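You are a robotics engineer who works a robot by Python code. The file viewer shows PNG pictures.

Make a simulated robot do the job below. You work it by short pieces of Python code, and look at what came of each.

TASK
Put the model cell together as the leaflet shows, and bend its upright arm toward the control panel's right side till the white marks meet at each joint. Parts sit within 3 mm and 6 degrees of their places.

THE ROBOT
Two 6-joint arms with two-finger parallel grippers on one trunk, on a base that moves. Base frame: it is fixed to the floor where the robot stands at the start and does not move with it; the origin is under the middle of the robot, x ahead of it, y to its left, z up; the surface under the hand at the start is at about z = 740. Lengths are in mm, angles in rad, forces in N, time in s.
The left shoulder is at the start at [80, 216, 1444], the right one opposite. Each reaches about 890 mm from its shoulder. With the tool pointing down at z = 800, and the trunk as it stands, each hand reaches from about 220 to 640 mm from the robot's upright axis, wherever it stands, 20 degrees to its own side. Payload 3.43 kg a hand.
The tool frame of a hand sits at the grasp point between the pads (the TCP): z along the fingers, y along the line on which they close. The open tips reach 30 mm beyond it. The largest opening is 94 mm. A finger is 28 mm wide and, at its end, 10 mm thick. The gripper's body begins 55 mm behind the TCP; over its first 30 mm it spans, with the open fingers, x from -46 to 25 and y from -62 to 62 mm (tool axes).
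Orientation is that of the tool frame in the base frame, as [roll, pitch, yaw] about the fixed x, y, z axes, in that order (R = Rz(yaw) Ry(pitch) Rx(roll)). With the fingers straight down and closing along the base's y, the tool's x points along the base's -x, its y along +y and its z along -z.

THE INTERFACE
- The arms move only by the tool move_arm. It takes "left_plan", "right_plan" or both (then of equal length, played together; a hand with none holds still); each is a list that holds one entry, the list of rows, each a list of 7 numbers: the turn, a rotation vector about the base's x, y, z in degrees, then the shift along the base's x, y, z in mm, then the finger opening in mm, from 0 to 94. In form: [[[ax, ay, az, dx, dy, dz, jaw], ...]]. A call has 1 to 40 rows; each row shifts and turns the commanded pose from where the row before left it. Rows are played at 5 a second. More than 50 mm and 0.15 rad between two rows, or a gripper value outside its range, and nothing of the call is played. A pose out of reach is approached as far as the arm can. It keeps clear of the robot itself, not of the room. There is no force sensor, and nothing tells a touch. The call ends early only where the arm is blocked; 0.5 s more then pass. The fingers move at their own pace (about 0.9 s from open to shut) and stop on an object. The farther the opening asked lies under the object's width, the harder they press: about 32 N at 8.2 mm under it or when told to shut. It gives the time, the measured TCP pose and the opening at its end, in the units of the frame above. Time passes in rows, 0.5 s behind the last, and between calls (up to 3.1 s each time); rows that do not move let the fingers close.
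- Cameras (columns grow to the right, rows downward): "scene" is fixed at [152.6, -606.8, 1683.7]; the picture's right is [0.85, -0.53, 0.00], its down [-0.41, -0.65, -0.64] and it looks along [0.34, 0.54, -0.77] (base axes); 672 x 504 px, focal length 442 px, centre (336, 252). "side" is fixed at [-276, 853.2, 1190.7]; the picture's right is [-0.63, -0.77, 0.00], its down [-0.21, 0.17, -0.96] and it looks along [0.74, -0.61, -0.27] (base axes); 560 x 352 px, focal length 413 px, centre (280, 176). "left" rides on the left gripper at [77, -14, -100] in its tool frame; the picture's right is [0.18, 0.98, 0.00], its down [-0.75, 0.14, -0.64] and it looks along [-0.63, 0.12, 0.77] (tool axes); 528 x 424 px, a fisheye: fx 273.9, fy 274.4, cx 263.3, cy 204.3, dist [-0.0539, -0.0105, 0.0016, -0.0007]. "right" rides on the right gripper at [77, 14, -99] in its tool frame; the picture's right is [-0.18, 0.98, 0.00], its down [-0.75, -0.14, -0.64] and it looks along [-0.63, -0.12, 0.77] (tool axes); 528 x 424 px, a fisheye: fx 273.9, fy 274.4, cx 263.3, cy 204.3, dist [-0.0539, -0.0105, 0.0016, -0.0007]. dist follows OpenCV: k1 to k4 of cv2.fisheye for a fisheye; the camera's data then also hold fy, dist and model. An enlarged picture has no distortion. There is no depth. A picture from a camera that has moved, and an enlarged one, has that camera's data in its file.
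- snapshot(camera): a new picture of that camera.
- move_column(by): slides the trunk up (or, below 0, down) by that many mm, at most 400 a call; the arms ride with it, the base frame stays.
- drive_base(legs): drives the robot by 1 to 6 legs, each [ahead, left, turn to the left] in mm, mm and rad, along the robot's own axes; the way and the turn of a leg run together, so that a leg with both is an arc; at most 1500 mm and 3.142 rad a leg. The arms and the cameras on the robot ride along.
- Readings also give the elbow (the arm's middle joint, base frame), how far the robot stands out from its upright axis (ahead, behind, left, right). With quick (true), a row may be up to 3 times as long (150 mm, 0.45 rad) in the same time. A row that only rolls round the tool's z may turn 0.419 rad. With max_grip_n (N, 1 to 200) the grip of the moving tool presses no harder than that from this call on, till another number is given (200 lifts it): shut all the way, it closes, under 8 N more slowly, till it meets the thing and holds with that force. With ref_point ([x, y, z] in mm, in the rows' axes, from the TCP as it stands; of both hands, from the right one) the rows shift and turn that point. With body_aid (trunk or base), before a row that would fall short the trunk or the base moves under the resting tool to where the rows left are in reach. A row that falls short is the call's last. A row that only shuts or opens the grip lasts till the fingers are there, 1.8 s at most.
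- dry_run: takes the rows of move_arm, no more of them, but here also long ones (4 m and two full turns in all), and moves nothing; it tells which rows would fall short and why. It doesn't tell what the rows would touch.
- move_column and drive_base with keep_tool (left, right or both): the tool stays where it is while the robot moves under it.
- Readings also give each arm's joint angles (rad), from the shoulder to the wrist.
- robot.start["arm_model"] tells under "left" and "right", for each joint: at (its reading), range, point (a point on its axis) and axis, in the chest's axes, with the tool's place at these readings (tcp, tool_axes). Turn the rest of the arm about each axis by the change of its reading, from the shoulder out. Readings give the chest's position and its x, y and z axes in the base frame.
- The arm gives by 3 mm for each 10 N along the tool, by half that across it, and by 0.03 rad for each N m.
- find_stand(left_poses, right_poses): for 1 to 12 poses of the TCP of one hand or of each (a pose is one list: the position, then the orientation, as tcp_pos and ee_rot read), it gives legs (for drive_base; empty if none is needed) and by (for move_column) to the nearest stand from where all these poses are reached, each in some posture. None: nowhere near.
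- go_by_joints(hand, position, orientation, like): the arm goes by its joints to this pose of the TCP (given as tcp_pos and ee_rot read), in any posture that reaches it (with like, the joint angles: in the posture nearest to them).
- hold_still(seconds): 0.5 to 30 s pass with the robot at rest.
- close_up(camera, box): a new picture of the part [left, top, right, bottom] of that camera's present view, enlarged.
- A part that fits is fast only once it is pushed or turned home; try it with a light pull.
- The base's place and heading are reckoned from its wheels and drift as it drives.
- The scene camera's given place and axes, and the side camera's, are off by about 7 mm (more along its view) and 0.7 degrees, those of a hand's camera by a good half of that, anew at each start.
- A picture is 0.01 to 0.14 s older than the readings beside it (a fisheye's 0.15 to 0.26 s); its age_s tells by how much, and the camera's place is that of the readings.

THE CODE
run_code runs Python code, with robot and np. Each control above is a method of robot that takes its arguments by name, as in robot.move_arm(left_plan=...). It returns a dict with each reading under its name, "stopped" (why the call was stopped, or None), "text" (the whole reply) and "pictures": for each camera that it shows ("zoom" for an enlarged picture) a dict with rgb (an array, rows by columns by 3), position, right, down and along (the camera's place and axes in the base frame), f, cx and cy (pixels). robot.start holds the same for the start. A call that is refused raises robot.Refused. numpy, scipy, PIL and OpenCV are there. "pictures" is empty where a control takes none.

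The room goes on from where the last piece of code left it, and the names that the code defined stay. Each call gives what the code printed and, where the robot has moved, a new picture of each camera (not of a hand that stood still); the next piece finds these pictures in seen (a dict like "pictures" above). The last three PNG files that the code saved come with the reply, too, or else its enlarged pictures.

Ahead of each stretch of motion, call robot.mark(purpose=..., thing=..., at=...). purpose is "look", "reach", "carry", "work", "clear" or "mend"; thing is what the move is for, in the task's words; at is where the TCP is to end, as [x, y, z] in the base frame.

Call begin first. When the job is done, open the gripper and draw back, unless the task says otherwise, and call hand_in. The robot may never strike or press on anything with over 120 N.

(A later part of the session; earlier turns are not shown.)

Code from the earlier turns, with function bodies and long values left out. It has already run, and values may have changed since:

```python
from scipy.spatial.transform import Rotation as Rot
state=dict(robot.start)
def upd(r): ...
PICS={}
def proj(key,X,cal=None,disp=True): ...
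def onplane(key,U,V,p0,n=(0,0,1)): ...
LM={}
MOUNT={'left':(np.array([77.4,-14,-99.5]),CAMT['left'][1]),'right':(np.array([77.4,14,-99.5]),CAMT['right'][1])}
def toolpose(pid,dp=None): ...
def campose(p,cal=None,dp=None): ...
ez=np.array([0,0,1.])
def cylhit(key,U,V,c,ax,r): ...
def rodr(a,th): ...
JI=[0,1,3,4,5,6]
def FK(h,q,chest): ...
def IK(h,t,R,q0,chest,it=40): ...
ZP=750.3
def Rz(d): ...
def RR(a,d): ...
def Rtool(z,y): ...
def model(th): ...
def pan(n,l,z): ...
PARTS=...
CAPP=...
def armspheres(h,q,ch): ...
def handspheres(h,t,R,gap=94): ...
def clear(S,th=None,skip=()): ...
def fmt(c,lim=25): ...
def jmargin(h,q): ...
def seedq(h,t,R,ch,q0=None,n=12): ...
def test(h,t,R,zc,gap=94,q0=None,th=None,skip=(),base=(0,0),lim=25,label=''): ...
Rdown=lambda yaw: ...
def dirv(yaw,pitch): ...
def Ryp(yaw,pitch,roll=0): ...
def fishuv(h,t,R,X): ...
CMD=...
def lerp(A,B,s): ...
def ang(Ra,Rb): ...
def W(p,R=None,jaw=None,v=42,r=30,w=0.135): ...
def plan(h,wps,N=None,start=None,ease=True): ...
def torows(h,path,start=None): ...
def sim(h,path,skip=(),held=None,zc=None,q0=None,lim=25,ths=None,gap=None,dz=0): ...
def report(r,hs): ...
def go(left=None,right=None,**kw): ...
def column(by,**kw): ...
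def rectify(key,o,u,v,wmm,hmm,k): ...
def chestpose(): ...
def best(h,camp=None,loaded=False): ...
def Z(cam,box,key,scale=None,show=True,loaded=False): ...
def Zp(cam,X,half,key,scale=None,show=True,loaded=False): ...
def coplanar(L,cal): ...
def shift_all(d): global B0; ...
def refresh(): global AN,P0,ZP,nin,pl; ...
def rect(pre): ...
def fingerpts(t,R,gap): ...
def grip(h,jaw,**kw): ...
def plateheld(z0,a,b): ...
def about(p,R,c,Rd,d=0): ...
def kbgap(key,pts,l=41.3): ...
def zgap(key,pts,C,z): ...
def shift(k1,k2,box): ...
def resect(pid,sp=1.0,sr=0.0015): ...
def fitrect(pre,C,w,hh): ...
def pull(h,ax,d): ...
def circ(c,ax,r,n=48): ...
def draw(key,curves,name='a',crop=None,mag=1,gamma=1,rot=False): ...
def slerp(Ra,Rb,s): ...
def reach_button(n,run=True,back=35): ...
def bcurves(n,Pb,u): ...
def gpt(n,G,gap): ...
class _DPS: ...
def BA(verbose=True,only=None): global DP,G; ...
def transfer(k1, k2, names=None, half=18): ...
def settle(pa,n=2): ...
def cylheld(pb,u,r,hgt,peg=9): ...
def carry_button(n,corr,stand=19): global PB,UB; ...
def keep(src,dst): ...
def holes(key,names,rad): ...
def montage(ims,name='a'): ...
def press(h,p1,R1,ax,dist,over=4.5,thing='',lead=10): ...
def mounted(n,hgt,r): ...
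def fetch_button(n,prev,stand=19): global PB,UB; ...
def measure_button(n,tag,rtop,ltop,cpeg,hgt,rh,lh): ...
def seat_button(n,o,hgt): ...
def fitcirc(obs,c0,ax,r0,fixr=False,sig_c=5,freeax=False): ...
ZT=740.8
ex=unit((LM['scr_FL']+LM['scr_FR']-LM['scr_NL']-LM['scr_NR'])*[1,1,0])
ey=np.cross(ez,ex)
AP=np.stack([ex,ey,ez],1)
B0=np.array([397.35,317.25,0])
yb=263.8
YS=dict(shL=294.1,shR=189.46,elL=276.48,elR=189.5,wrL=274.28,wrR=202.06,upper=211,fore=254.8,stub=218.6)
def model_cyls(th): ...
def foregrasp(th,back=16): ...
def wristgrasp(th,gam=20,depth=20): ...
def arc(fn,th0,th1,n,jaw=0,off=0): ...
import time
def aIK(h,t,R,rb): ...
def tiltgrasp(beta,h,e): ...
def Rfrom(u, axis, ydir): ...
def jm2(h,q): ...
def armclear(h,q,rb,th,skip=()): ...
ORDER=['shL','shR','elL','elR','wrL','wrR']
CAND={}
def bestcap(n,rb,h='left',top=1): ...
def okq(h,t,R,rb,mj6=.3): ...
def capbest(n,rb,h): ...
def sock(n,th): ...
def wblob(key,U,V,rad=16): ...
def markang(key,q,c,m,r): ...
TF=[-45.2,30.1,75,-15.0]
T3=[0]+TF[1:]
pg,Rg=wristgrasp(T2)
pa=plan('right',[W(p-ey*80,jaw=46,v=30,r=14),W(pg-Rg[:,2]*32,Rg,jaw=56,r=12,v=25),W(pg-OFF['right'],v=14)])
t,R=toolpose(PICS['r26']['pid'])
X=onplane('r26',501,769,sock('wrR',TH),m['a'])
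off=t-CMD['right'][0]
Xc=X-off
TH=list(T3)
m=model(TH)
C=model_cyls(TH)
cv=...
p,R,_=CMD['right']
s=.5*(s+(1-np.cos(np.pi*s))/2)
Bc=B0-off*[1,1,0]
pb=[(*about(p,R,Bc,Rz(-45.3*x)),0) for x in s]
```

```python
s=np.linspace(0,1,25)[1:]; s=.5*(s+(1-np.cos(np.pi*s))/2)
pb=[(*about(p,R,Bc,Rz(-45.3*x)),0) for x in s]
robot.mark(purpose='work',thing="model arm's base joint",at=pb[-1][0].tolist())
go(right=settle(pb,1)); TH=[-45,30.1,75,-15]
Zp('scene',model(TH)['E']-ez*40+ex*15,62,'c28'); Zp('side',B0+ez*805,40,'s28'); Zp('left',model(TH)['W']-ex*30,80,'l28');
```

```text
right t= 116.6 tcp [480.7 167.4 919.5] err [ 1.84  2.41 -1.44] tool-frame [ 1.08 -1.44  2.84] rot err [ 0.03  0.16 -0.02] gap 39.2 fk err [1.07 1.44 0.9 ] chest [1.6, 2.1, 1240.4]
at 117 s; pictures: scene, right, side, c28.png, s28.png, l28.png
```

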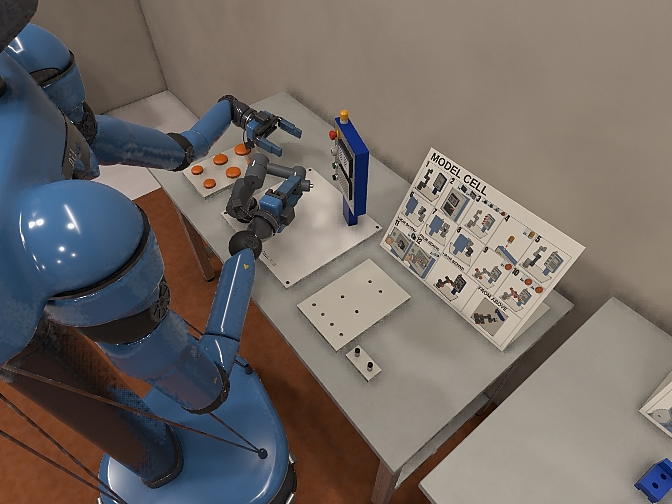

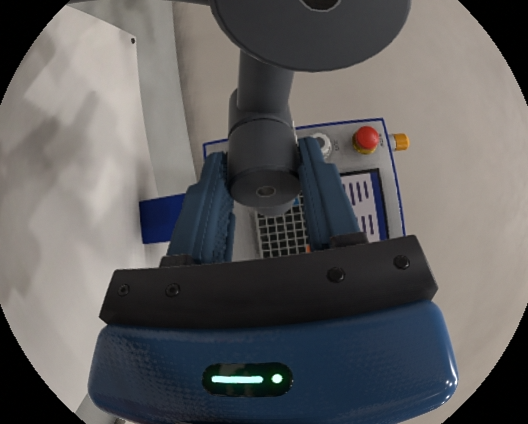

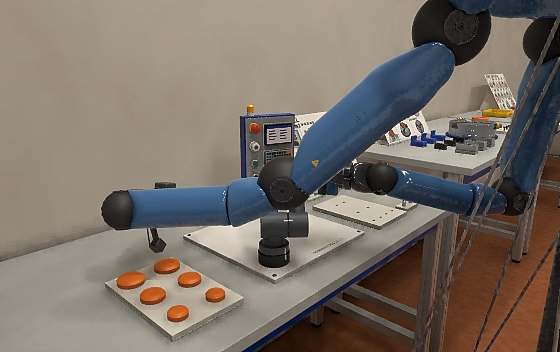

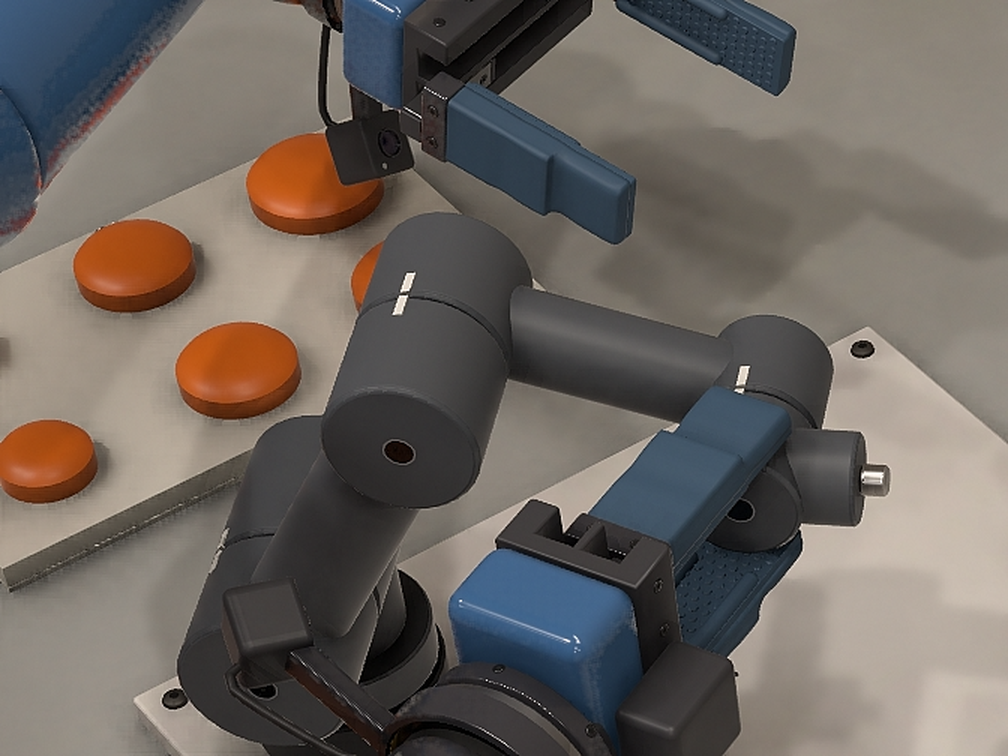

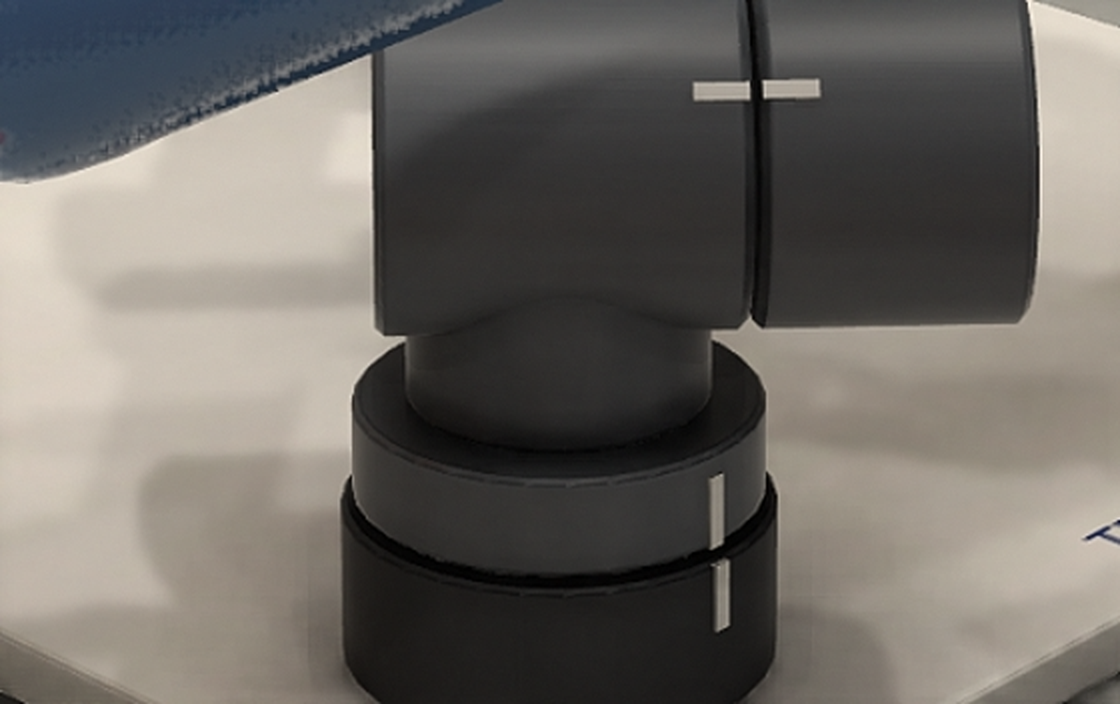

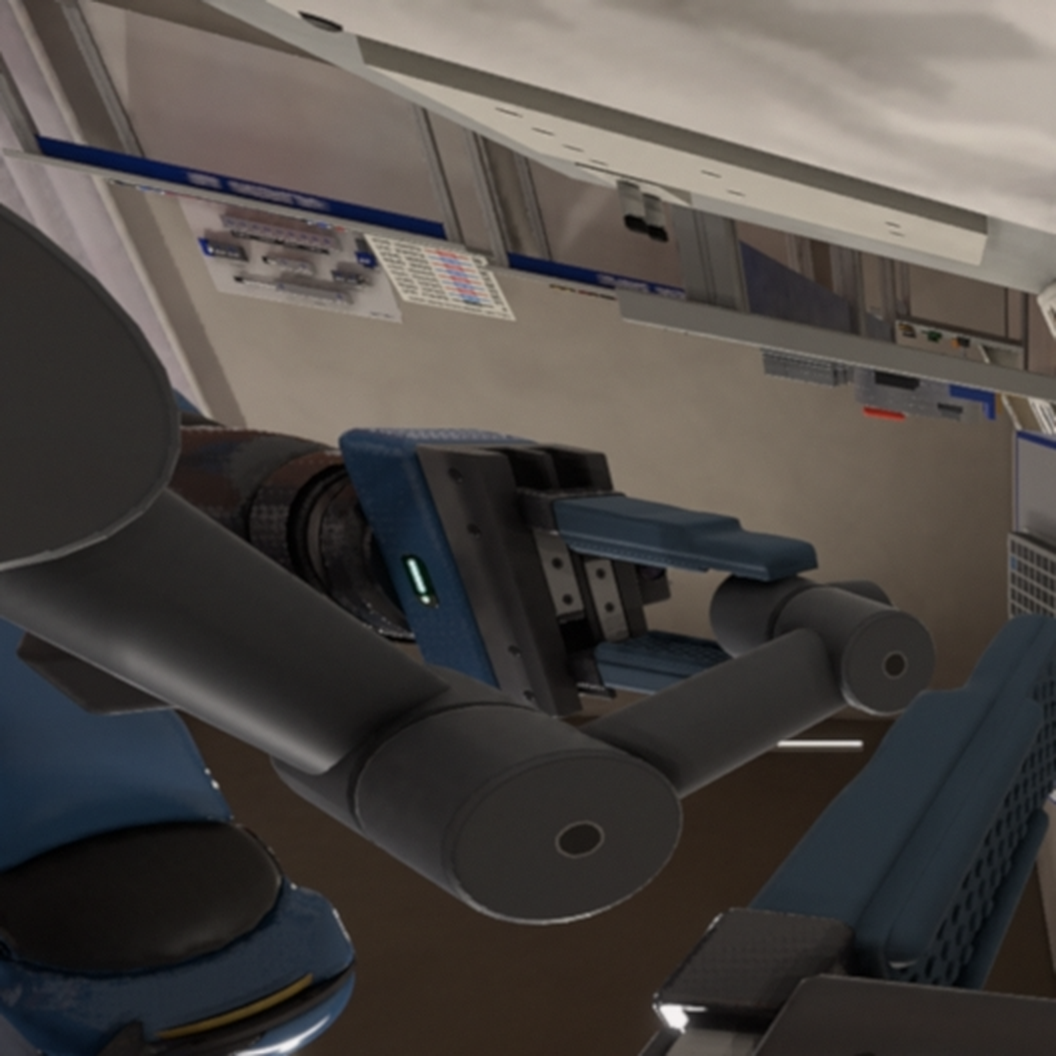

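```python
from scipy.optimize import least_squares
def fitth(obs,th0,pin=None):
    def f(x):
        th=list(x[:4]); m=model(th); r=[]
        for k,n,U,V in obs:
            P=sock(n,th) if n in YS else m['W']+m['a']*(YS['stub']-yb)+m['u3']*45.2
            r.append((proj(k,P)[0]-[U,V])/2)
        return np.r_[np.concatenate(r),(x-np.array(th0))/10]
    s=least_squares(f,np.array(th0,float)); print('th',s.x,'res px',(s.fun[:-4]*2).round(1)); return list(s.x)
th=fitth([('c28','elR',398,452),('c28','wrR',739,510),('c28','pin',889,481),('l28','elL',579,839),('l28','wrL',894,664)],TH)
for q,r in[((717,511),35.0),((722,596),36.3)]:
    w=cylhit('s28',*q,B0,ez,r)-B0; print('base mark',np.degrees(np.arctan2(w@ey,w@ex))%360)
# radii from silhouettes
for a,b in[((352,450),(766,450)),((342,600),(777,600))]: print('r',(b[0]-a[0])/4/PICS['s28']['f']*((B0+ez*780-campose(PICS['s28'])[0])@campose(PICS['s28'])[1][:,2]))
print(np.degrees(np.arcsin((717-559)/(207+5))),np.degrees(np.arcsin((722-559.5)/(217.5+5))))
```

```text
th [-44.12  30.14  74.96 -15.88] res px [ 0.6 -1.4 -0.1 -0.6  0.   0.   1.3 -0.3 -2.   0.2]
base mark 180.0217778429203
base mark 179.77573251942815
r 34.03248747815936
r 35.758773074877595
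48.18341386622955 46.91465999212944
at 117 s; pictures: none, as the robot has not moved
```

```python
p,R,_=CMD['right']
go(right=settle([(*about(p,R,Bc,Rz(-a)),0) for a in(.45,.85)],1))
TH=[-44.95,30.1,75,-15.3]
Zp('side',B0+ez*805,40,'s29',show=False); draw('s29',[],'a',crop=(500,400,900,700),mag=2)
mF=model(TH); SOCK={n:sock(n,TH) for n in CAPP}; TF=TH
t0=time.time(); res=[]
def capbest(n,rb,h):
    for beta,psi,t,R,ax,cl in sorted(CAND[n],key=lambda c:abs(c[0])):
        q=okq(h,t,R,rb)
        if q is None or okq(h,t-ax*30,R,rb) is None: continue
        pb,u=tiltgrasp(beta,1.5,3); ok=False
        for yw in range(-180,180,20):
            Rp=Rfrom(u,-ez,Rz(yw)@[0,1,0]); tp=PARTS[n]+ez*ZP-Rp@pb
            if okq(h,tp,Rp,rb) is not None and okq(h,tp+ez*35,Rp,rb) is not None: ok=True; break
        if ok and armclear(h,q,rb,TF)>20: return beta,psi
    return None
for hd in(0,-15,-30):
  for by in(520,600,680):
    for bx in(30,-40):
      c=ex*bx+ey*by
      for zc in(1240,1320):
        rb=(c[0],c[1],np.radians(hd),zc); o=[(n,capbest(n,rb,'left' if n[-1]=='L' else 'right')) for n in ORDER]
        if sum(x[1] is None for x in o)<=0: print(hd,by,bx,zc,o)
print(time.time()-t0)
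```

```text
right t= 117.2 tcp [479.7 167.5 920.7] err [ 3.09  3.7  -0.24] tool-frame [ 1.56 -0.24  4.56] rot err [0.05 0.23 0.55] gap 39.2 fk err [1.57 2.   0.32] chest [1.4, 2.2, 1240.4]
0 520 -40 1240 [('shL', (25, 195)), ('shR', (15, 15)), ('elL', (25, 210)), ('elR', (15, 0)), ('wrL', (45, 240)), ('wrR', (15, 0))]
0 520 -40 1320 [('shL', (35, 210)), ('shR', (0, 0)), ('elL', (35, 210)), ('elR', (0, 0)), ('wrL', (55, 225)), ('wrR', (0, 30))]
0 600 30 1320 [('shL', (25, 225)), ('shR', (15, 255)), ('elL', (25, 210)), ('elR', (15, 210)), ('wrL', (55, 225)), ('wrR', (15, 0))]
-15 520 -40 1320 [('shL', (25, 195)), ('shR', (15, 0)), ('elL', (15, 210)), ('elR', (0, 0)), ('wrL', (45, 210)), ('wrR', (0, 30))]
-15 600 30 1320 [('shL', (15, 210)), ('shR', (0, 0)), ('elL', (15, 180)), ('elR', (0, 0)), ('wrL', (35, 240)), ('wrR', (0, 30))]
-15 600 -40 1240 [('shL', (15, 210)), ('shR', (0, 0)), ('elL', (15, 210)), ('elR', (0, 0)), ('wrL', (55, 210)), ('wrR', (15, 0))]
-15 600 -40 1320 [('shL', (25, 225)), ('shR', (15, 0)), ('elL', (25, 210)), ('elR', (0, 0)), ('wrL', (55, 225)), ('wrR', (15, 0))]
-15 680 30 1240 [('shL', (15, 195)), ('shR', (15, 225)), ('elL', (15, 210)), ('elR', (15, 195)), ('wrL', (45, 225)), ('wrR', (15, 0))]
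-15 680 30 1320 [('shL', (25, 210)), ('shR', (15, 0)), ('elL', (25, 210)), ('elR', (15, 210)), ('wrL', (55, 225)), ('wrR', (15, 285))]
-15 680 -40 1240 [('shL', (25, 210)), ('shR', (0, 0)), ('elL', (25, 225)), ('elR', (15, 0)), ('wrL', (55, 240)), ('wrR', (15, 270))]
-30 680 -40 1240 [('shL', (15, 195)), ('shR', (25, 0)), ('elL', (15, 195)), ('elR', (0, 0)), ('wrL', (45, 225)), ('wrR', (25, 270))]
-30 680 -40 1320 [('shL', (25, 210)), ('shR', (35, 0)), ('elL', (25, 210)), ('elR', (15, 0)), ('wrL', (55, 225)), ('wrR', (35, 285))]
49.983455181121826
at 117 s; pictures: scene, side, a.png
```

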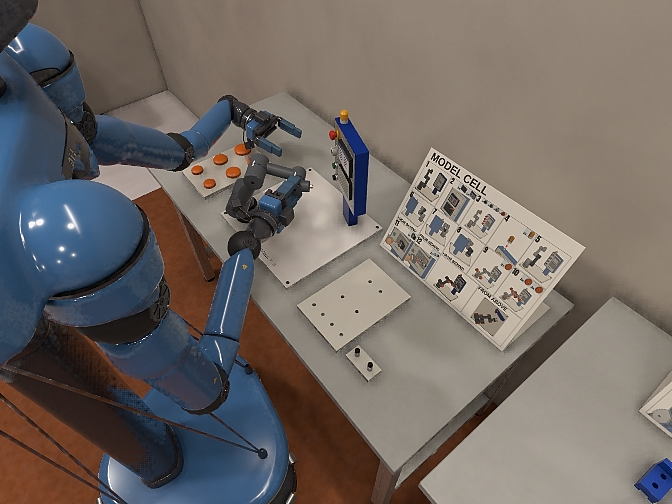

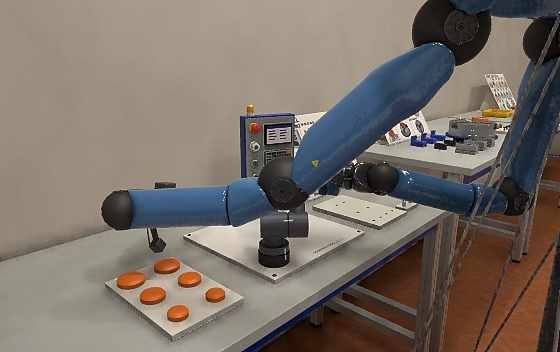

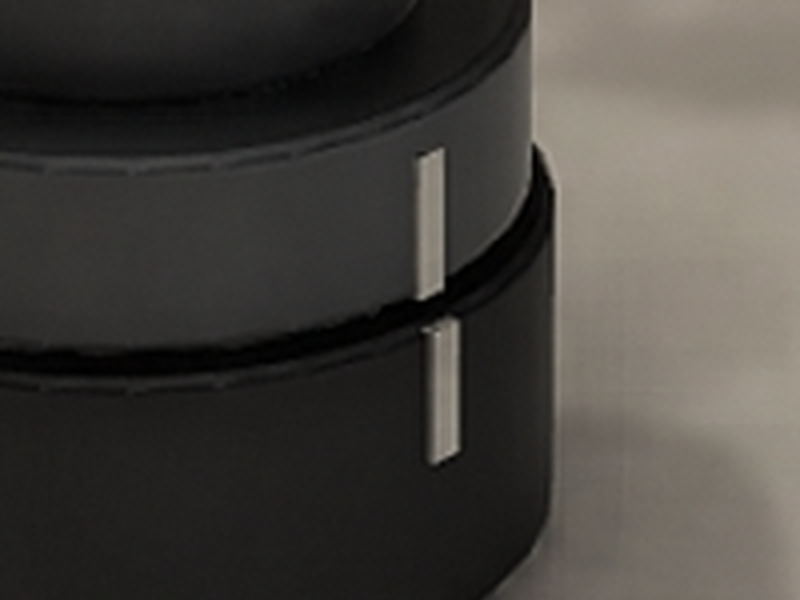

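```python
Zp('scene',model([-45,30.1,75,-15])['E']-ez*40+ex*15,62,'c29',show=False); print(PICS['c28']['cx'],PICS['c29']['cx'],PICS['c28']['cy'],PICS['c29']['cy'])
d1=shift('c28','c29',(340,400,470,500)); d2=shift('c28','c29',(820,420,900,540)); d3=shift('c28','c29',(420,560,660,720)); print(d1,d2,d3)
th=fitth([('c29','elR',398+d1[0],452+d1[1]),('c29','wrR',739+d2[0],510+d2[1]),('c29','pin',889+d2[0],481+d2[1])],[-44.5,30.14,74.96,-15.5])
Zp('left',model(TH)['W']-ex*30,80,'l29',show=False,loaded=True)
draw('l29',[circ(sock(n,[-45,30,75,-15]),mF['a'],5) for n in('elL','wrL')]+[circ(LM['scr_NL'],ez,4)],'a',gamma=.7)
```

```text
715.4 715.4 677.4 677.4
[-3.16  1.31] [-2.35  4.33] [-2.75  3.77]
th [-45.11  30.39  74.26 -16.56] res px [ 0.5  0.1 -0.6 -0.1  0.1  0. ]
at 117 s; pictures: a.png
```

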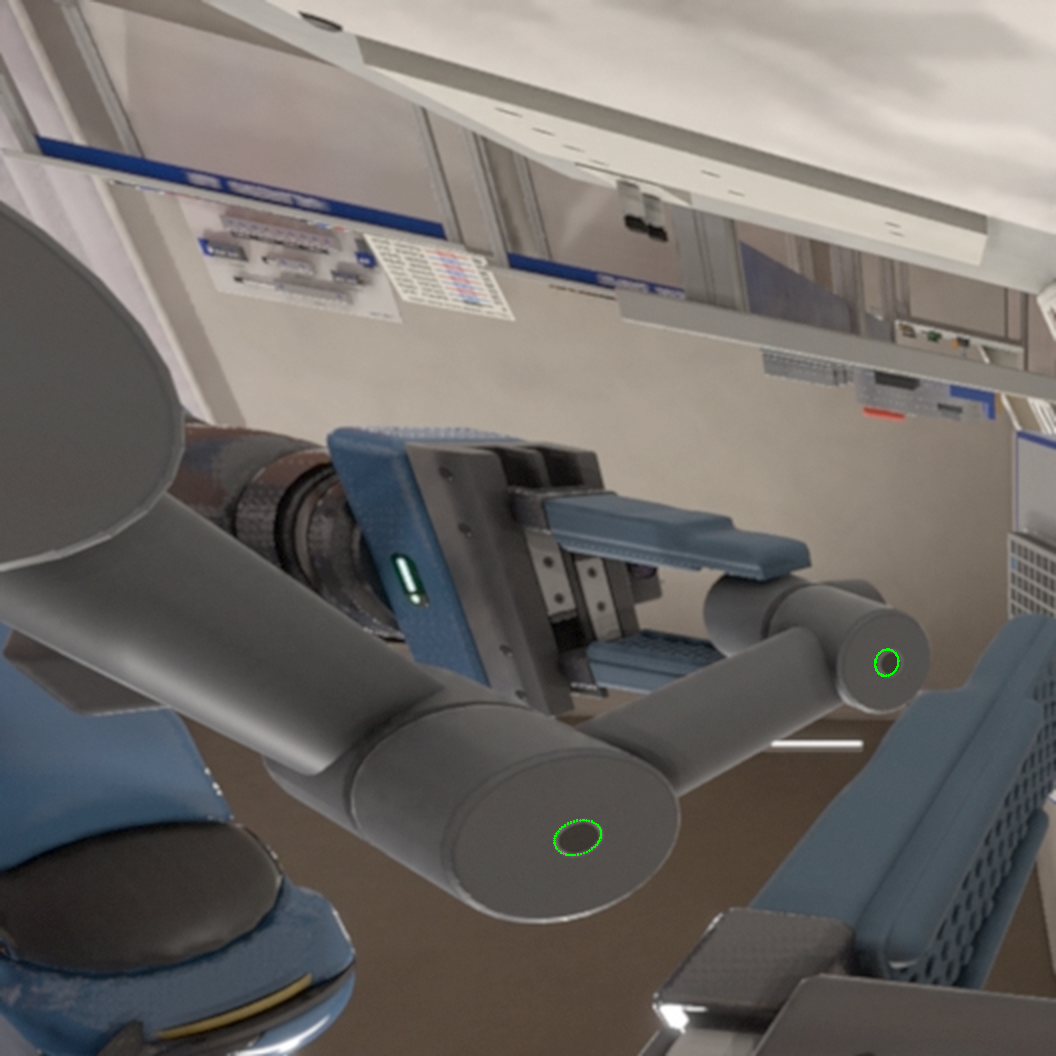

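```python
TH=[-44.8,30.1,75,-15.4]; TF=TH; mF=model(TH); SOCK={n:sock(n,TH) for n in CAPP}
PF=lambda P: (np.array(P)@AP).round()
print('room corner',onplane('c0',167,91,0),'wall base',onplane('c0',100,113,0))
print('table left corners',PF(onplane('c0',137,153,ZT)),PF(onplane('c0',284,93,ZT)),'right',PF(onplane('c0',393,472,ZT)))
print('leg foot',PF(onplane('c0',210,279,0)))
Z('scene',[120,130,300,300],'a',1.5); Z('side',[280,215,500,352],'b',2); Z('scene',[90,320,330,500],'c',1.5);
```

```text
room corner [ 598.37 2522.92    0.  ] wall base [ 124.78 2491.18    0.  ]
table left corners [296. 773. 741.] [902. 770. 741.] right [ 294. -513.  741.]
leg foot [362. 730.   0.]
at 117 s; pictures: a.png, b.png, c.png
```

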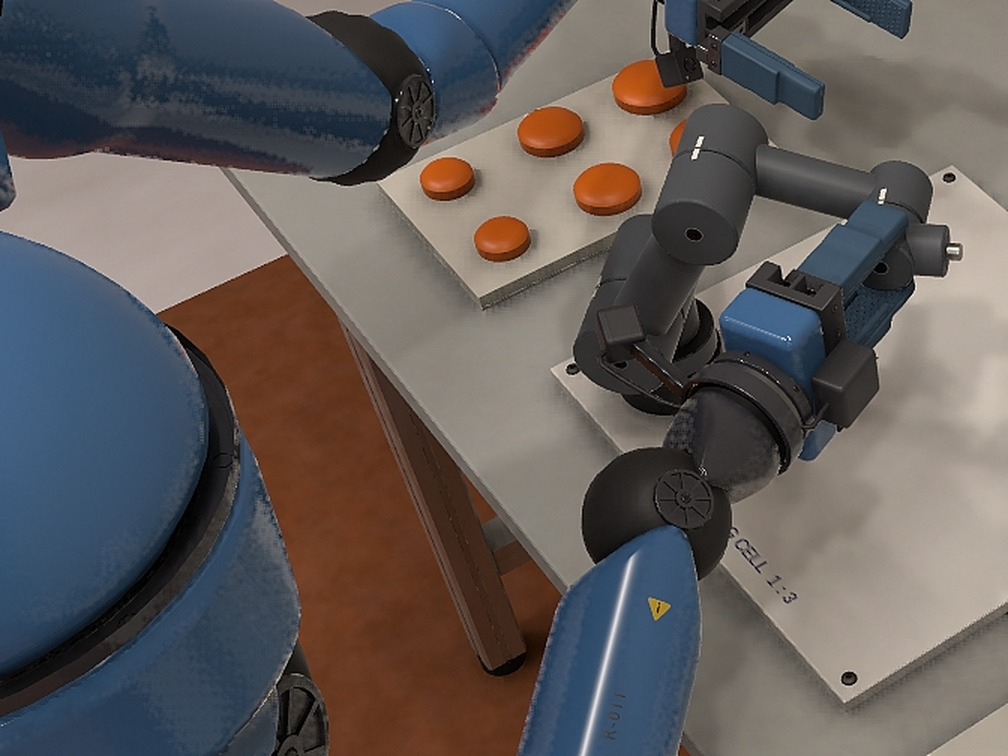

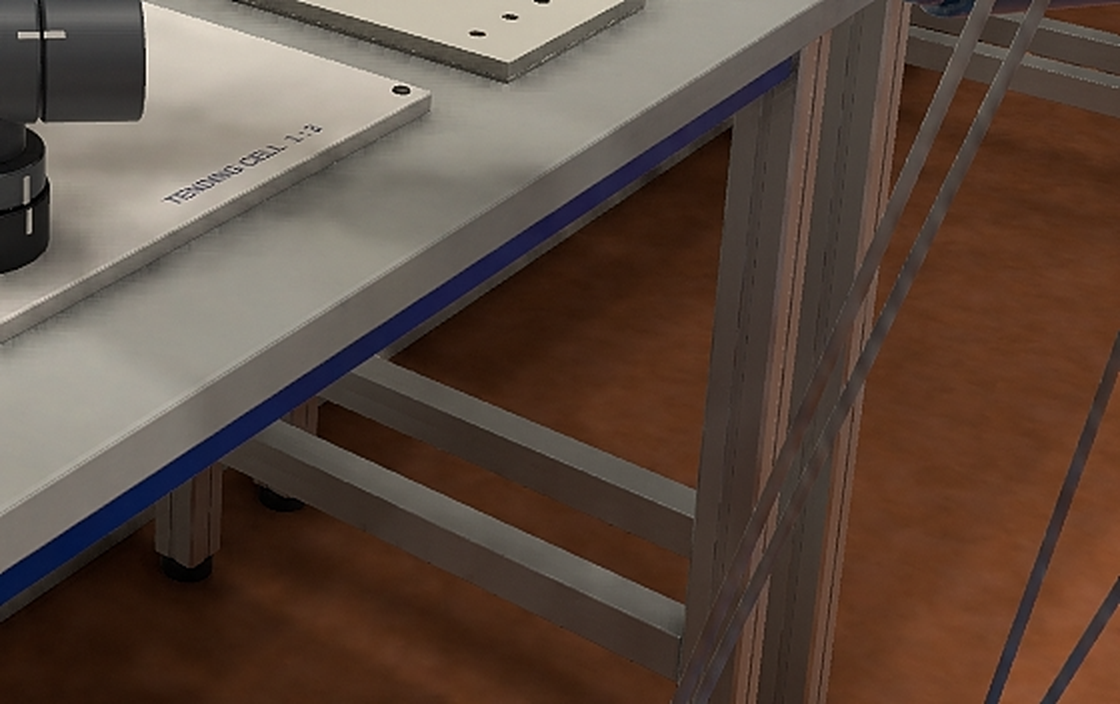

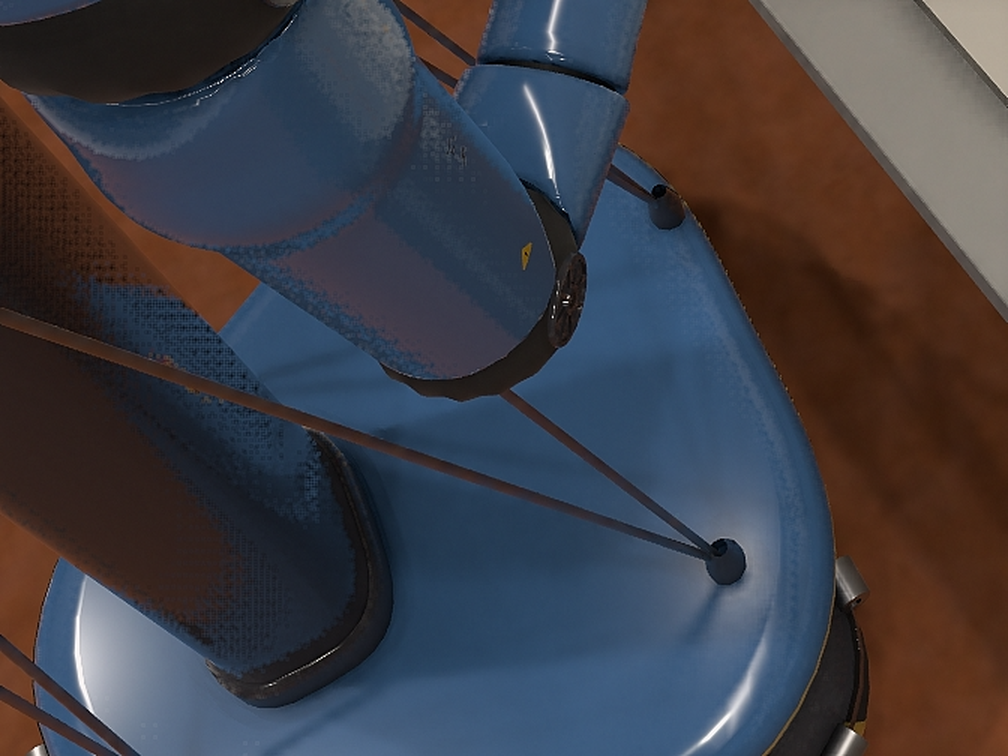

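```python
def baseclear(rb):
    c=np.array([rb[0],rb[1],0]); cs=[(c,248)]+[(c+215*np.array([np.cos(rb[2]+a),np.sin(rb[2]+a),0]),122) for a in(1.047,-1.047,np.pi)]
    legs=[ex*362+ey*730,ex*362+ey*-470]
    return min(np.linalg.norm(p-l)-r-32 for p,r in cs for l in legs)
t0=time.time(); out=[]
for hd in(-10,-15,-20,-25):
  for by in(520,560,600,640):
    for bx in(40,20,0,-20):
      c=ex*bx+ey*by
      for zc in(1300,1340,1380):
        rb=(c[0],c[1],np.radians(hd),zc); bc=baseclear(rb)
        if bc<25: continue
        o=capbest('wrL',rb,'left')
        if o and abs(o[0])<=35:
            oo=[(n,capbest(n,rb,'left' if n[-1]=='L' else 'right')) for n in ORDER]
            if all(x[1] for x in oo): print(hd,by,bx,zc,round(bc),oo)
print(time.time()-t0)
```

```text
25.451963663101196
at 117 s; pictures: none, as the robot has not moved
```

```python
t0=time.time()
for hd in(-10,-20,-30):
  for by in(440,500,560,620):
    for bx in(20,-20):
      c=ex*bx+ey*by; row=[]
      for zc in(1300,1360,1420):
        rb=(c[0],c[1],np.radians(hd),zc); o=capbest('wrL',rb,'left'); row.append(o and o[0])
      print(hd,by,bx,round(baseclear(rb)),row)
print(time.time()-t0)
rb=(*(ex*0+ey*560)[:2],np.radians(-20),1340)
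for beta,psi,t,R,ax,cl in CAND['wrL']:
    if 0<beta<=35:
        qs=aIK('left',t,R,rb); qp=aIK('left',t-ax*30,R,rb)
        if qs is not None:
            q=qs[0] if qs[0][5]<0 else qs[1]
            if q[5]>-2.05: print(beta,psi,round(cl),q[JI],round(armclear('left',q,rb,TF)),qp is not None and qp[0][3].round(2))
```

```text
-10 440 20 80 [None, None, 55]
-10 440 -20 112 [None, 35, 45]
-10 500 20 48 [None, None, 45]
-10 500 -20 85 [None, 45, 55]
-10 560 20 31 [None, 45, 55]
-10 560 -20 71 [45, 55, None]
-10 620 20 33 [None, 55, None]
-10 620 -20 73 [55, None, None]
-20 440 20 83 [None, None, None]
-20 440 -20 112 [None, None, 45]
-20 500 20 43 [None, None, None]
-20 500 -20 77 [None, None, 45]
-20 560 20 16 [None, None, 45]
-20 560 -20 54 [None, 45, 55]
-20 620 20 7 [None, 45, 55]
-20 620 -20 47 [45, 55, None]
-30 440 20 98 [None, None, None]
-30 440 -20 123 [None, None, None]
-30 500 20 52 [None, None, None]
-30 500 -20 81 [None, None, 55]
-30 560 20 14 [None, None, None]
-30 560 -20 49 [None, None, 45]
-30 620 20 -8 [None, None, 45]
-30 620 -20 32 [None, 45, 55]
30.745967626571655
35 225 25 [-0.17  0.78  0.6   1.19 -1.2   0.64] 161 0.53
35 240 27 [-0.16  0.7   0.66  1.34 -1.13  0.34] 159 0.6
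35 255 28 [-0.16  0.7   0.56  1.56 -1.1  -0.05] 158 0.48
at 117 s; pictures: none, as the robot has not moved
```

```python
def jm2(h,q): return min(jmargin(h,q),q[1]+(.2 if q[0]>.15 else .38))
t0=time.time()
for hd in(-15,-22):
  for by in(520,560,600):
    for bx in(0,-20):
      c=ex*bx+ey*by
      for zc in(1280,1330):
        rb=(c[0],c[1],np.radians(hd),zc); print(hd,by,bx,zc,round(baseclear(rb)),[(n,capbest(n,rb,'left' if n[-1]=='L' else 'right')) for n in ORDER])
print(time.time()-t0)
```

```text
-15 520 0 1280 53 [('shL', (15, 150)), ('shR', (0, 0)), ('elL', (15, 180)), ('elR', (0, 0)), ('wrL', (25, 240)), ('wrR', (15, 0))]
-15 520 0 1330 53 [('shL', (15, 195)), ('shR', (15, 0)), ('elL', (15, 180)), ('elR', (0, 0)), ('wrL', (35, 210)), ('wrR', (0, 30))]
-15 520 -20 1280 72 [('shL', (15, 180)), ('shR', (15, 0)), ('elL', (15, 165)), ('elR', (0, 0)), ('wrL', (35, 210)), ('wrR', (15, 0))]
-15 520 -20 1330 72 [('shL', (25, 180)), ('shR', (15, 0)), ('elL', (15, 195)), ('elR', (0, 0)), ('wrL', (35, 240)), ('wrR', (0, 30))]
-15 560 0 1280 42 [('shL', (15, 180)), ('shR', (0, 0)), ('elL', (15, 165)), ('elR', (0, 0)), ('wrL', (35, 210)), ('wrR', (15, 0))]
-15 560 0 1330 42 [('shL', (25, 180)), ('shR', (15, 0)), ('elL', (15, 195)), ('elR', (0, 0)), ('wrL', (45, 210)), ('wrR', (0, 30))]
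-15 560 -20 1280 61 [('shL', (15, 195)), ('shR', (0, 0)), ('elL', (15, 180)), ('elR', (0, 0)), ('wrL', (35, 225)), ('wrR', (15, 0))]
-15 560 -20 1330 61 [('shL', (25, 195)), ('shR', (15, 0)), ('elL', (15, 225)), ('elR', (0, 0)), ('wrL', (45, 225)), ('wrR', (0, 30))]
-15 600 0 1280 38 [('shL', (15, 195)), ('shR', (0, 0)), ('elL', (15, 195)), ('elR', (0, 0)), ('wrL', (35, 240)), ('wrR', (15, 0))]
-15 600 0 1330 38 [('shL', (25, 195)), ('shR', (0, 0)), ('elL', (25, 195)), ('elR', (0, 0)), ('wrL', (45, 225)), ('wrR', (15, 0))]
-15 600 -20 1280 58 [('shL', (25, 180)), ('shR', (0, 0)), ('elL', (15, 210)), ('elR', (0, 0)), ('wrL', (45, 225)), ('wrR', (15, 0))]
-15 600 -20 1330 58 [('shL', (25, 210)), ('shR', (15, 0)), ('elL', (25, 210)), ('elR', (0, 0)), ('wrL', (45, 240)), ('wrR', (15, 0))]
-22 520 0 1280 50 [('shL', (15, 195)), ('shR', (15, 0)), ('elL', (15, 195)), ('elR', (0, 0)), ('wrL', None), ('wrR', (15, 0))]
-22 520 0 1330 50 [('shL', (15, 165)), ('shR', (15, 0)), ('elL', (0, 0)), ('elR', (0, 0)), ('wrL', (25, 240)), ('wrR', (0, 30))]
-22 520 -20 1280 67 [('shL', (15, 195)), ('shR', (15, 0)), ('elL', (15, 195)), ('elR', (0, 0)), ('wrL', None), ('wrR', (0, 30))]
-22 520 -20 1330 67 [('shL', (15, 195)), ('shR', (25, 0)), ('elL', (15, 165)), ('elR', (0, 0)), ('wrL', (35, 210)), ('wrR', (0, 30))]
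-22 560 0 1280 33 [('shL', (15, 150)), ('shR', (15, 0)), ('elL', (15, 165)), ('elR', (0, 0)), ('wrL', None), ('wrR', (15, 0))]
-22 560 0 1330 33 [('shL', (15, 195)), ('shR', (15, 0)), ('elL', (15, 165)), ('elR', (0, 0)), ('wrL', (35, 210)), ('wrR', (0, 30))]
-22 560 -20 1280 52 [('shL', (15, 165)), ('shR', (15, 0)), ('elL', (15, 150)), ('elR', (0, 0)), ('wrL', (35, 210)), ('wrR', (15, 0))]
-22 560 -20 1330 52 [('shL', (15, 225)), ('shR', (25, 0)), ('elL', (15, 180)), ('elR', (0, 0)), ('wrL', (35, 225)), ('wrR', (15, 0))]
-22 600 0 1280 24 [('shL', (15, 165)), ('shR', (0, 0)), ('elL', (15, 165)), ('elR', (0, 0)), ('wrL', (35, 210)), ('wrR', (15, 0))]
-22 600 0 1330 24 [('shL', (15, 225)), ('shR', (15, 0)), ('elL', (15, 195)), ('elR', (0, 0)), ('wrL', (35, 240)), ('wrR', (15, 0))]
-22 600 -20 1280 44 [('shL', (15, 180)), ('shR', (15, 0)), ('elL', (15, 180)), ('elR', (0, 0)), ('wrL', (35, 225)), ('wrR', (15, 0))]
-22 600 -20 1330 44 [('shL', (25, 195)), ('shR', (15, 0)), ('elL', (15, 210)), ('elR', (0, 0)), ('wrL', (45, 225)), ('wrR', (15, 270))]
10.962051153182983
at 117 s; pictures: none, as the robot has not moved
```

```python
c=ex*0+ey*520; RB1=(c[0],c[1],np.radians(-15),1280); print(RB1)
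def options(n,h,rb,src=None,top=5,maxb=35):
    out=[]; src=src or n
    for beta,psi,t,R,ax,cl in CAND[n]:
        if abs(beta)>maxb: continue
        q=okq(h,t,R,rb); q2=okq(h,t-ax*35,R,rb)
        if q is None or q2 is None: continue
        ac=armclear(h,q,rb,TF)
        if ac<20: continue
        pb,u=tiltgrasp(beta,1.5,3)
        for yw in range(-180,180,10):
            Rp=Rfrom(u,-ez,Rz(yw)@[0,1,0]); tp=PARTS[src]+ez*ZP-Rp@pb; qp=okq(h,tp,Rp,rb); qp2=okq(h,tp+ez*35,Rp,rb)
            if qp is None or qp2 is None: continue
            m_=min(jm2(h,x) for x in(q,q2,qp,qp2)); 
            cost=np.abs(q-qp)[4:].sum()*.5+ang(R,Rp)+abs(beta)/20+(beta<0)*.6+max(0,.3-m_)*8+max(0,22-cl)/8+max(0,.6-abs(q2[5]))*2+max(0,.6-min(q[3],q2[3]))*3+max(0,-qp[1])*2
            out.append((round(cost,2),beta,psi,yw,round(cl),round(m_,2),q[JI].round(2).tolist(),qp[JI].round(2).tolist()))
    out.sort()
    seen_=set(); res=[]
    for o in out:
        if o[1:3] not in seen_: seen_.add(o[1:3]); res.append(o)
    return res[:top]
for n in ORDER:
    print(n)
    for o in options(n,'left' if n[-1]=='L' else 'right',RB1,top=4): print('   ',*o)
```

```text
(np.float64(-66.57247081274107), np.float64(515.7209576213544), np.float64(-0.2617993877991494), 1280)
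shL
    3.84 25 210 30 21 0.3 [-0.08, 0.35, 1.23, 1.2, -1.65, 0.98] [-0.12, 0.09, 1.75, -0.34, -1.56, 0.86]
    4.0 15 195 40 25 0.19 [-0.08, 0.49, 0.91, 1.28, -1.76, 1.07] [-0.05, 0.19, 1.67, -0.22, -1.71, 0.97]
    4.19 35 210 40 25 0.35 [-0.11, 0.27, 1.44, 1.05, -1.6, 1.1] [-0.22, 0.08, 1.71, -0.56, -1.54, 1.13]
    4.27 25 195 50 29 0.22 [-0.09, 0.41, 1.16, 1.14, -1.74, 1.21] [-0.15, 0.17, 1.66, -0.42, -1.68, 1.21]
shR
    3.89 0 0 -60 25 0.16 [0.44, -0.04, 1.49, 1.56, -1.62, 1.44] [-0.66, 0.85, 0.58, 0.0, -1.43, 1.45]
    3.89 0 30 -90 32 0.16 [0.44, -0.04, 1.49, 1.57, -1.62, 1.97] [-0.66, 0.85, 0.58, 0.0, -1.43, 1.97]
    3.89 0 60 -120 24 0.16 [0.44, -0.04, 1.49, 1.56, -1.62, 2.49] [-0.66, 0.85, 0.58, 0.0, -1.43, 2.49]
    3.89 0 240 60 24 0.16 [0.44, -0.04, 1.49, 1.56, -1.62, -0.65] [-0.66, 0.85, 0.58, -0.0, -1.43, -0.65]
elL
    3.73 15 270 -20 32 0.25 [-0.12, 0.51, 1.07, 1.57, -1.58, 0.01] [-0.03, -0.08, 1.98, 0.02, -1.64, -0.06]
    3.77 15 255 -10 32 0.25 [-0.13, 0.52, 1.1, 1.5, -1.59, 0.3] [-0.06, -0.08, 1.98, -0.04, -1.64, 0.14]
    3.79 15 285 -30 27 0.24 [-0.13, 0.53, 1.0, 1.64, -1.59, -0.29] [-0.0, -0.08, 1.98, 0.07, -1.65, -0.25]
    3.85 15 240 -10 31 0.25 [-0.13, 0.53, 1.12, 1.44, -1.62, 0.58] [-0.06, -0.08, 1.98, -0.04, -1.64, 0.14]
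elR
    3.5 0 0 -80 22 0.19 [0.44, 0.11, 1.66, 1.58, -1.61, 1.77] [-0.7, 0.5, 1.21, 0.0, -1.71, 1.84]
    3.5 0 30 -110 29 0.19 [0.44, 0.11, 1.66, 1.58, -1.61, 2.29] [-0.7, 0.5, 1.21, 0.0, -1.71, 2.36]
    3.5 0 45 -120 26 0.19 [0.44, 0.11, 1.66, 1.58, -1.61, 2.55] [-0.7, 0.5, 1.21, 0.0, -1.71, 2.53]
    3.5 0 180 100 22 0.19 [0.44, 0.11, 1.66, 1.58, -1.61, -1.38] [-0.7, 0.5, 1.21, -0.0, -1.71, -1.3]
wrL
    6.39 35 210 40 21 0.14 [-0.21, 0.82, 0.79, 1.04, -1.45, 1.06] [-0.6, -0.24, 2.04, -0.62, -1.75, 1.43]
    6.56 35 225 40 25 0.14 [-0.21, 0.7, 0.93, 1.13, -1.35, 0.86] [-0.6, -0.24, 2.04, -0.62, -1.75, 1.43]
    6.9 35 240 40 27 0.14 [-0.2, 0.63, 0.98, 1.25, -1.25, 0.59] [-0.6, -0.24, 2.04, -0.62, -1.75, 1.43]
    6.99 -35 30 -140 21 0.14 [-0.21, 0.82, 0.79, 1.04, -1.45, -2.08] [-0.6, -0.24, 2.04, -0.62, -1.75, -1.71]
wrR
    3.66 15 270 20 25 0.29 [0.39, 0.25, 1.39, 1.55, -1.31, 0.07] [-0.78, 0.13, 1.74, -0.04, -1.61, 0.16]
    3.68 15 255 30 24 0.29 [0.39, 0.26, 1.34, 1.63, -1.32, -0.25] [-0.76, 0.13, 1.75, 0.01, -1.61, -0.03]
    3.74 15 285 10 24 0.28 [0.39, 0.25, 1.42, 1.47, -1.33, 0.38] [-0.8, 0.14, 1.74, -0.09, -1.63, 0.35]
    3.98 15 240 40 20 0.28 [0.39, 0.28, 1.27, 1.71, -1.35, -0.56] [-0.73, 0.13, 1.74, 0.06, -1.62, -0.22]
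at 117 s; pictures: none, as the robot has not moved
```

```python
for n,h,src in[('wrL','left','wrR'),('wrR','right','wrL')]:
    print(n)
    for o in options(n,h,RB1,src=src,top=4): print('   ',*o)
# ---- moved base support: world = E(reckoned)
E=np.zeros(3)   # dx, dy, dheading ; world = Rz(dh)@(p-pivot)+pivot+d
EP=np.zeros(3); RAW=dict(state)
def toW(p): return rodr(ez,E[2])@(np.array(p,float)-EP)+EP+[E[0],E[1],0]
def pose(h): return toW(state[h+'_tcp_pos']), rodr(ez,E[2])@Rot.from_euler('xyz',state[h+'_ee_rot']).as_matrix()
RBK=np.zeros(3)  # reckoned base pose (averaged)
def rbase():
    p=toW([RBK[0],RBK[1],0]); return (p[0],p[1],RBK[2]+E[2],state['chest position'][2])
def toRobot(t,R,rb):
    Rb=rodr(ez,rb[2]); return Rb.T@(t-np.array([rb[0],rb[1],rb[3]])),Rb.T@R
def FKw(h,q,rb):
    p,R,_,_=FK(h,q,np.zeros(3)); Rb=rodr(ez,rb[2]); return Rb@p+[rb[0],rb[1],rb[3]],Rb@R
def armS(h,q,rb):
    S=armspheres(h,q,np.zeros(3)); S[:,:3]=S[:,:3]@rodr(ez,rb[2]).T+[rb[0],rb[1],rb[3]]; return S
def torows(h,path,start=None):
    p,R,_=start or CMD[h]; rows=[]; Ri=rodr(ez,-E[2])
    for P,Q,j in path:
        rows.append([*np.degrees(Ri@Rot.from_matrix(Q@R.T).as_rotvec()),*(Ri@(P-p)),float(j)]); p,R=P,Q
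    return [[float(x) for x in r] for r in rows]
def sim2(paths,rb=None,q0=None,held={},gap={},lim=22,skip=(),start=None,first=0):
    rb=rb or rbase(); q={h:np.array((q0 or {}).get(h,state[h+'_joint angles']),float) for h in CMD}; start=start or CMD
    n=max(len(p) for p in paths.values()); worst={h:{} for h in CMD}; st={h:[0,9,0,9] for h in CMD}; mut=(999,0)
    for i in range(n):
        S={}
        for h in CMD:
            P,Q,j=paths[h][min(i,len(paths[h])-1)] if h in paths else start[h]
            qn,e=IK(h,*toRobot(P,Q,rb),q[h],np.zeros(3)); s=st[h]; st[h]=[max(s[0],e),min(s[1],jmargin(h,qn)),max(s[2],np.abs(qn-q[h]).max()),min(s[3],abs(qn[5]))]; q[h]=qn
            S[h]=np.r_[handspheres(h,P,Q,gap.get(h) or j),armS(h,qn,rb)]
            if h in held: S[h]=np.r_[S[h],np.c_[held[h][:,:3]@Q.T+P,held[h][:,3],np.full(len(held[h]),6)]]
            if h in paths and first<=i<len(paths[h]):
                for k,v in clear(S[h],None,skip).items():
                    if k not in worst[h] or v[0]<worst[h][k][0]: worst[h][k]=v
        d=(np.linalg.norm(S['left'][:,None,:3]-S['right'][None,:,:3],axis=2)-S['left'][:,None,3]-S['right'][None,:,3]).min()
        if d<mut[0]: mut=(round(d),i)
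    for h in paths: print(f'{h}: rows {len(paths[h])} ikerr {st[h][0]:.1f} jm {st[h][1]:.2f} dq {st[h][2]:.2f} |j6| {st[h][3]:.2f} q',q[h][JI],'|',fmt(worst[h],lim))
    print('   arms apart',mut); return q
def best(h,camp=None,loaded=False):
    t,R=pose(h); f=FKw(h,state[h+'_joint angles'],rbase()); p,Q,_=CMD[h]
    Rs=[R,f[1]]+([] if loaded else [Q]); Rm=Rot.from_matrix(np.array(Rs)).mean(weights=[1,2,1][:len(Rs)]).as_matrix()
    ts=[t,f[0]]; w=[1,.7]
    if camp is not None: ts.append(toW(camp)-Rm@(MOUNT[h][0]-[.4,0,0])); w.append(1)
    return np.average(ts,axis=0,weights=w),Rm
def report(r,hs):
    upd(r)
    for h in hs:
        t,R=pose(h); p,Q,j=CMD[h]; f=FKw(h,state[h+'_joint angles'],rbase())
        print(h,'t=',state['time_s'],'tcp',t,'err',t-p,'tool-frame',Q.T@(t-p),'rot',np.degrees(Rot.from_matrix(R@Q.T).as_rotvec()),'gap',state[h+'_finger_gap'],'fk',f[0]-p,'zc',state['chest position'][2])
    if r.get('stopped'): print('STOPPED',r['stopped']); print(r['text'])
def dry(**paths):
    n=max(len(p) for p in paths.values()); t=robot.dry_run(**{h+'_plan':[torows(h,(p+[p[-1]]*(n-len(p)))[:40])] for h,p in paths.items()})['text']; print(t); return 'every row' in t
print(state['robot x, y, heading'],rbase())
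```

```text
wrL
    5.38 35 210 20 21 0.22 [-0.21, 0.82, 0.79, 1.04, -1.45, 1.06] [-0.73, -0.16, 1.97, -0.59, -1.63, 1.25]
    5.51 35 225 20 25 0.22 [-0.21, 0.7, 0.93, 1.13, -1.35, 0.86] [-0.73, -0.16, 1.97, -0.59, -1.63, 1.25]
    5.8 35 240 20 27 0.22 [-0.2, 0.63, 0.98, 1.25, -1.25, 0.59] [-0.73, -0.16, 1.97, -0.59, -1.63, 1.25]
    5.81 25 240 10 27 0.22 [-0.18, 0.83, 0.56, 1.39, -1.37, 0.33] [-0.59, -0.16, 2.03, -0.37, -1.62, 0.96]
wrR
    3.61 15 255 50 24 0.32 [0.39, 0.26, 1.34, 1.63, -1.32, -0.25] [-0.9, 0.23, 1.61, 0.06, -1.59, -0.23]
    3.61 15 270 30 25 0.32 [0.39, 0.25, 1.39, 1.55, -1.31, 0.07] [-0.94, 0.23, 1.61, -0.04, -1.58, 0.15]
    3.62 15 285 20 24 0.31 [0.39, 0.25, 1.42, 1.47, -1.33, 0.38] [-0.96, 0.23, 1.6, -0.09, -1.59, 0.33]
    3.86 15 240 60 20 0.31 [0.39, 0.28, 1.27, 1.71, -1.35, -0.56] [-0.88, 0.24, 1.6, 0.11, -1.6, -0.41]
[-0.5, -0.2, -0.003] (np.float64(0.0), np.float64(0.0), np.float64(0.0), 1240.4)
at 117 s; pictures: none, as the robot has not moved
```

```python
def arcpose(rb,leg,s):
    th=leg[2]*s; a,l=leg[0]*s,leg[1]*s
    M=np.eye(2) if abs(th)<1e-9 else np.array([[np.sin(th)/th,-(1-np.cos(th))/th],[(1-np.cos(th))/th,np.sin(th)/th]])
    d=rodr(ez,rb[2])[:2,:2]@M@[a,l]; return (rb[0]+d[0],rb[1]+d[1],rb[2]+th,rb[3])
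def legto(rb,tg):
    th=tg[2]-rb[2]; M=np.eye(2) if abs(th)<1e-9 else np.array([[np.sin(th)/th,-(1-np.cos(th))/th],[(1-np.cos(th))/th,np.sin(th)/th]])
    v=np.linalg.solve(rodr(ez,rb[2])[:2,:2]@M,[tg[0]-rb[0],tg[1]-rb[1]]); return [float(v[0]),float(v[1]),float(th)]
def simdrive(qs,rb,leg,gaps,held={},lim=60):
    worst={h:{} for h in qs}; bc=999
    for s in np.linspace(0,1,26):
        r=arcpose(rb,leg,s); bc=min(bc,baseclear(r))
        for h,q in qs.items():
            P,Q=FKw(h,q,r); S=np.r_[handspheres(h,P,Q,gaps[h]),armS(h,q,r)]
            if h in held: S=np.r_[S,np.c_[held[h][:,:3]@Q.T+P,held[h][:,3],np.full(len(held[h]),6)]]
            for k,v in clear(S).items():
                if k not in worst[h] or v[0]<worst[h][k][0]: worst[h][k]=v
    for h in qs: print(h,'end',FKw(h,qs[h],r)[0],fmt(worst[h],lim))
    print('base clear',round(bc))
p,R,_=CMD['right']; Rt=Ryp(38,48,75); pt=np.array([490,105,990.])
pa=plan('right',[W(p-R[:,2]*38,jaw=56,v=22,r=15),W([465,120,965],slerp(R,Rt,.5),r=40),W(pt,Rt,jaw=72)])
q=sim2({'right':pa},first=1,lim=40); dry(right=pa)
leg=legto((0,0,0,1280),RB1); print(leg); simdrive(q,(0,0,0,1280),leg,{'left':94,'right':72})
```

```text
right: rows 10 ikerr 0.0 jm 0.26 dq 0.36 |j6| 0.43 q [-0.66  0.35  2.13 -0.   -1.75  1.31] | wr:18(finger) stub:29(finger) mpin:39(finger)
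   arms apart (154, 0)
every row is in reach
[-133.69951747819755, 504.05769152407396, -0.2617993877991494]
left end [611.07 784.49 914.61] 
right end [ 433.91  490.32 1029.6 ] el:5(finger) fore:16(finger) upper:34(finger) wr:44(finger) stub:53(finger)
base clear 53
at 117 s; pictures: scene, side
```

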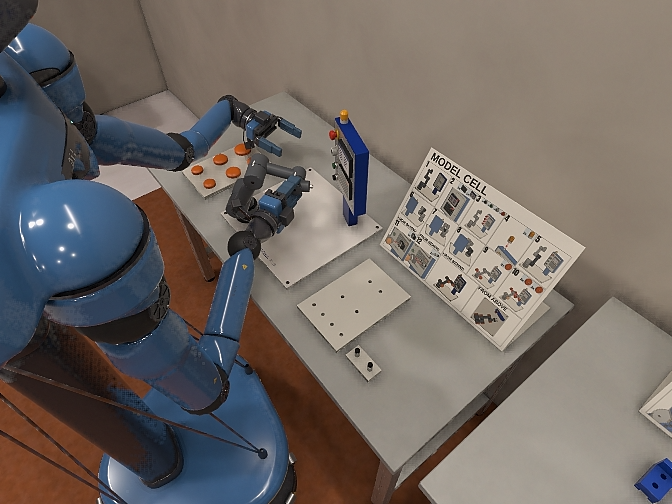

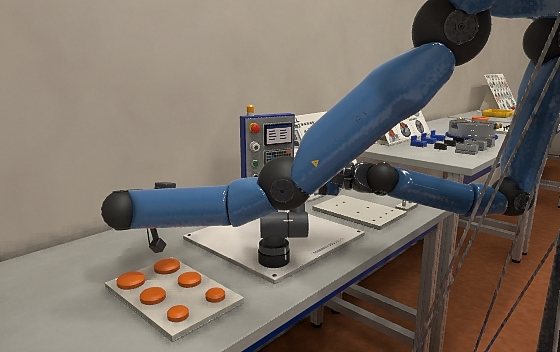

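```python
Rt=Ryp(38,38,85); pt=np.array([495,105,1035.])
pa=plan('right',[W(p-R[:,2]*38,jaw=56,v=22,r=15),W([465,118,985],slerp(R,Rt,.5),r=40),W(pt,Rt,jaw=72)])
q=sim2({'right':pa},first=1,lim=40); assert dry(right=pa)
simdrive(q,(0,0,0,1280),leg,{'left':94,'right':72},lim=70)
robot.mark(purpose='clear',thing='model arm',at=pt.tolist())
grip('right',56); go(right=pa)
Zp('scene',model(TH)['E']-ez*40+ex*15,62,'c30'); Zp('left',model(TH)['W']-ex*30,80,'l30',show=False)
```

```text
right: rows 9 ikerr 0.0 jm 0.32 dq 0.32 |j6| 0.43 q [-0.66  0.36  2.22  0.01 -1.66  1.48] | wr:17(finger) stub:28(finger) mpin:38(finger)
   arms apart (154, 0)
every row is in reach
left end [611.07 784.49 914.61] capshL:67(cam) capshR:67(cam)
right end [ 438.74  489.03 1074.6 ] el:49(finger) fore:59(finger)
base clear 53
right t= 118.3 tcp [476.7 164.9 921.2] err [0.09 1.1  0.26] tool-frame [0.89 0.26 0.65] rot [0.05 0.23 0.55] gap 56.3 fk [-0.08 -0.2   0.07] zc 1239.2
right t= 120.5 tcp [ 494.4  106.3 1036.1] err [-0.6  1.3  1.1] tool-frame [ 1.3   1.19 -0.42] rot [0.12 0.27 0.35] gap 72.1 fk [-1.04  0.52  1.58] zc 1239.2
at 120 s; pictures: scene, right, side, c30.png
```

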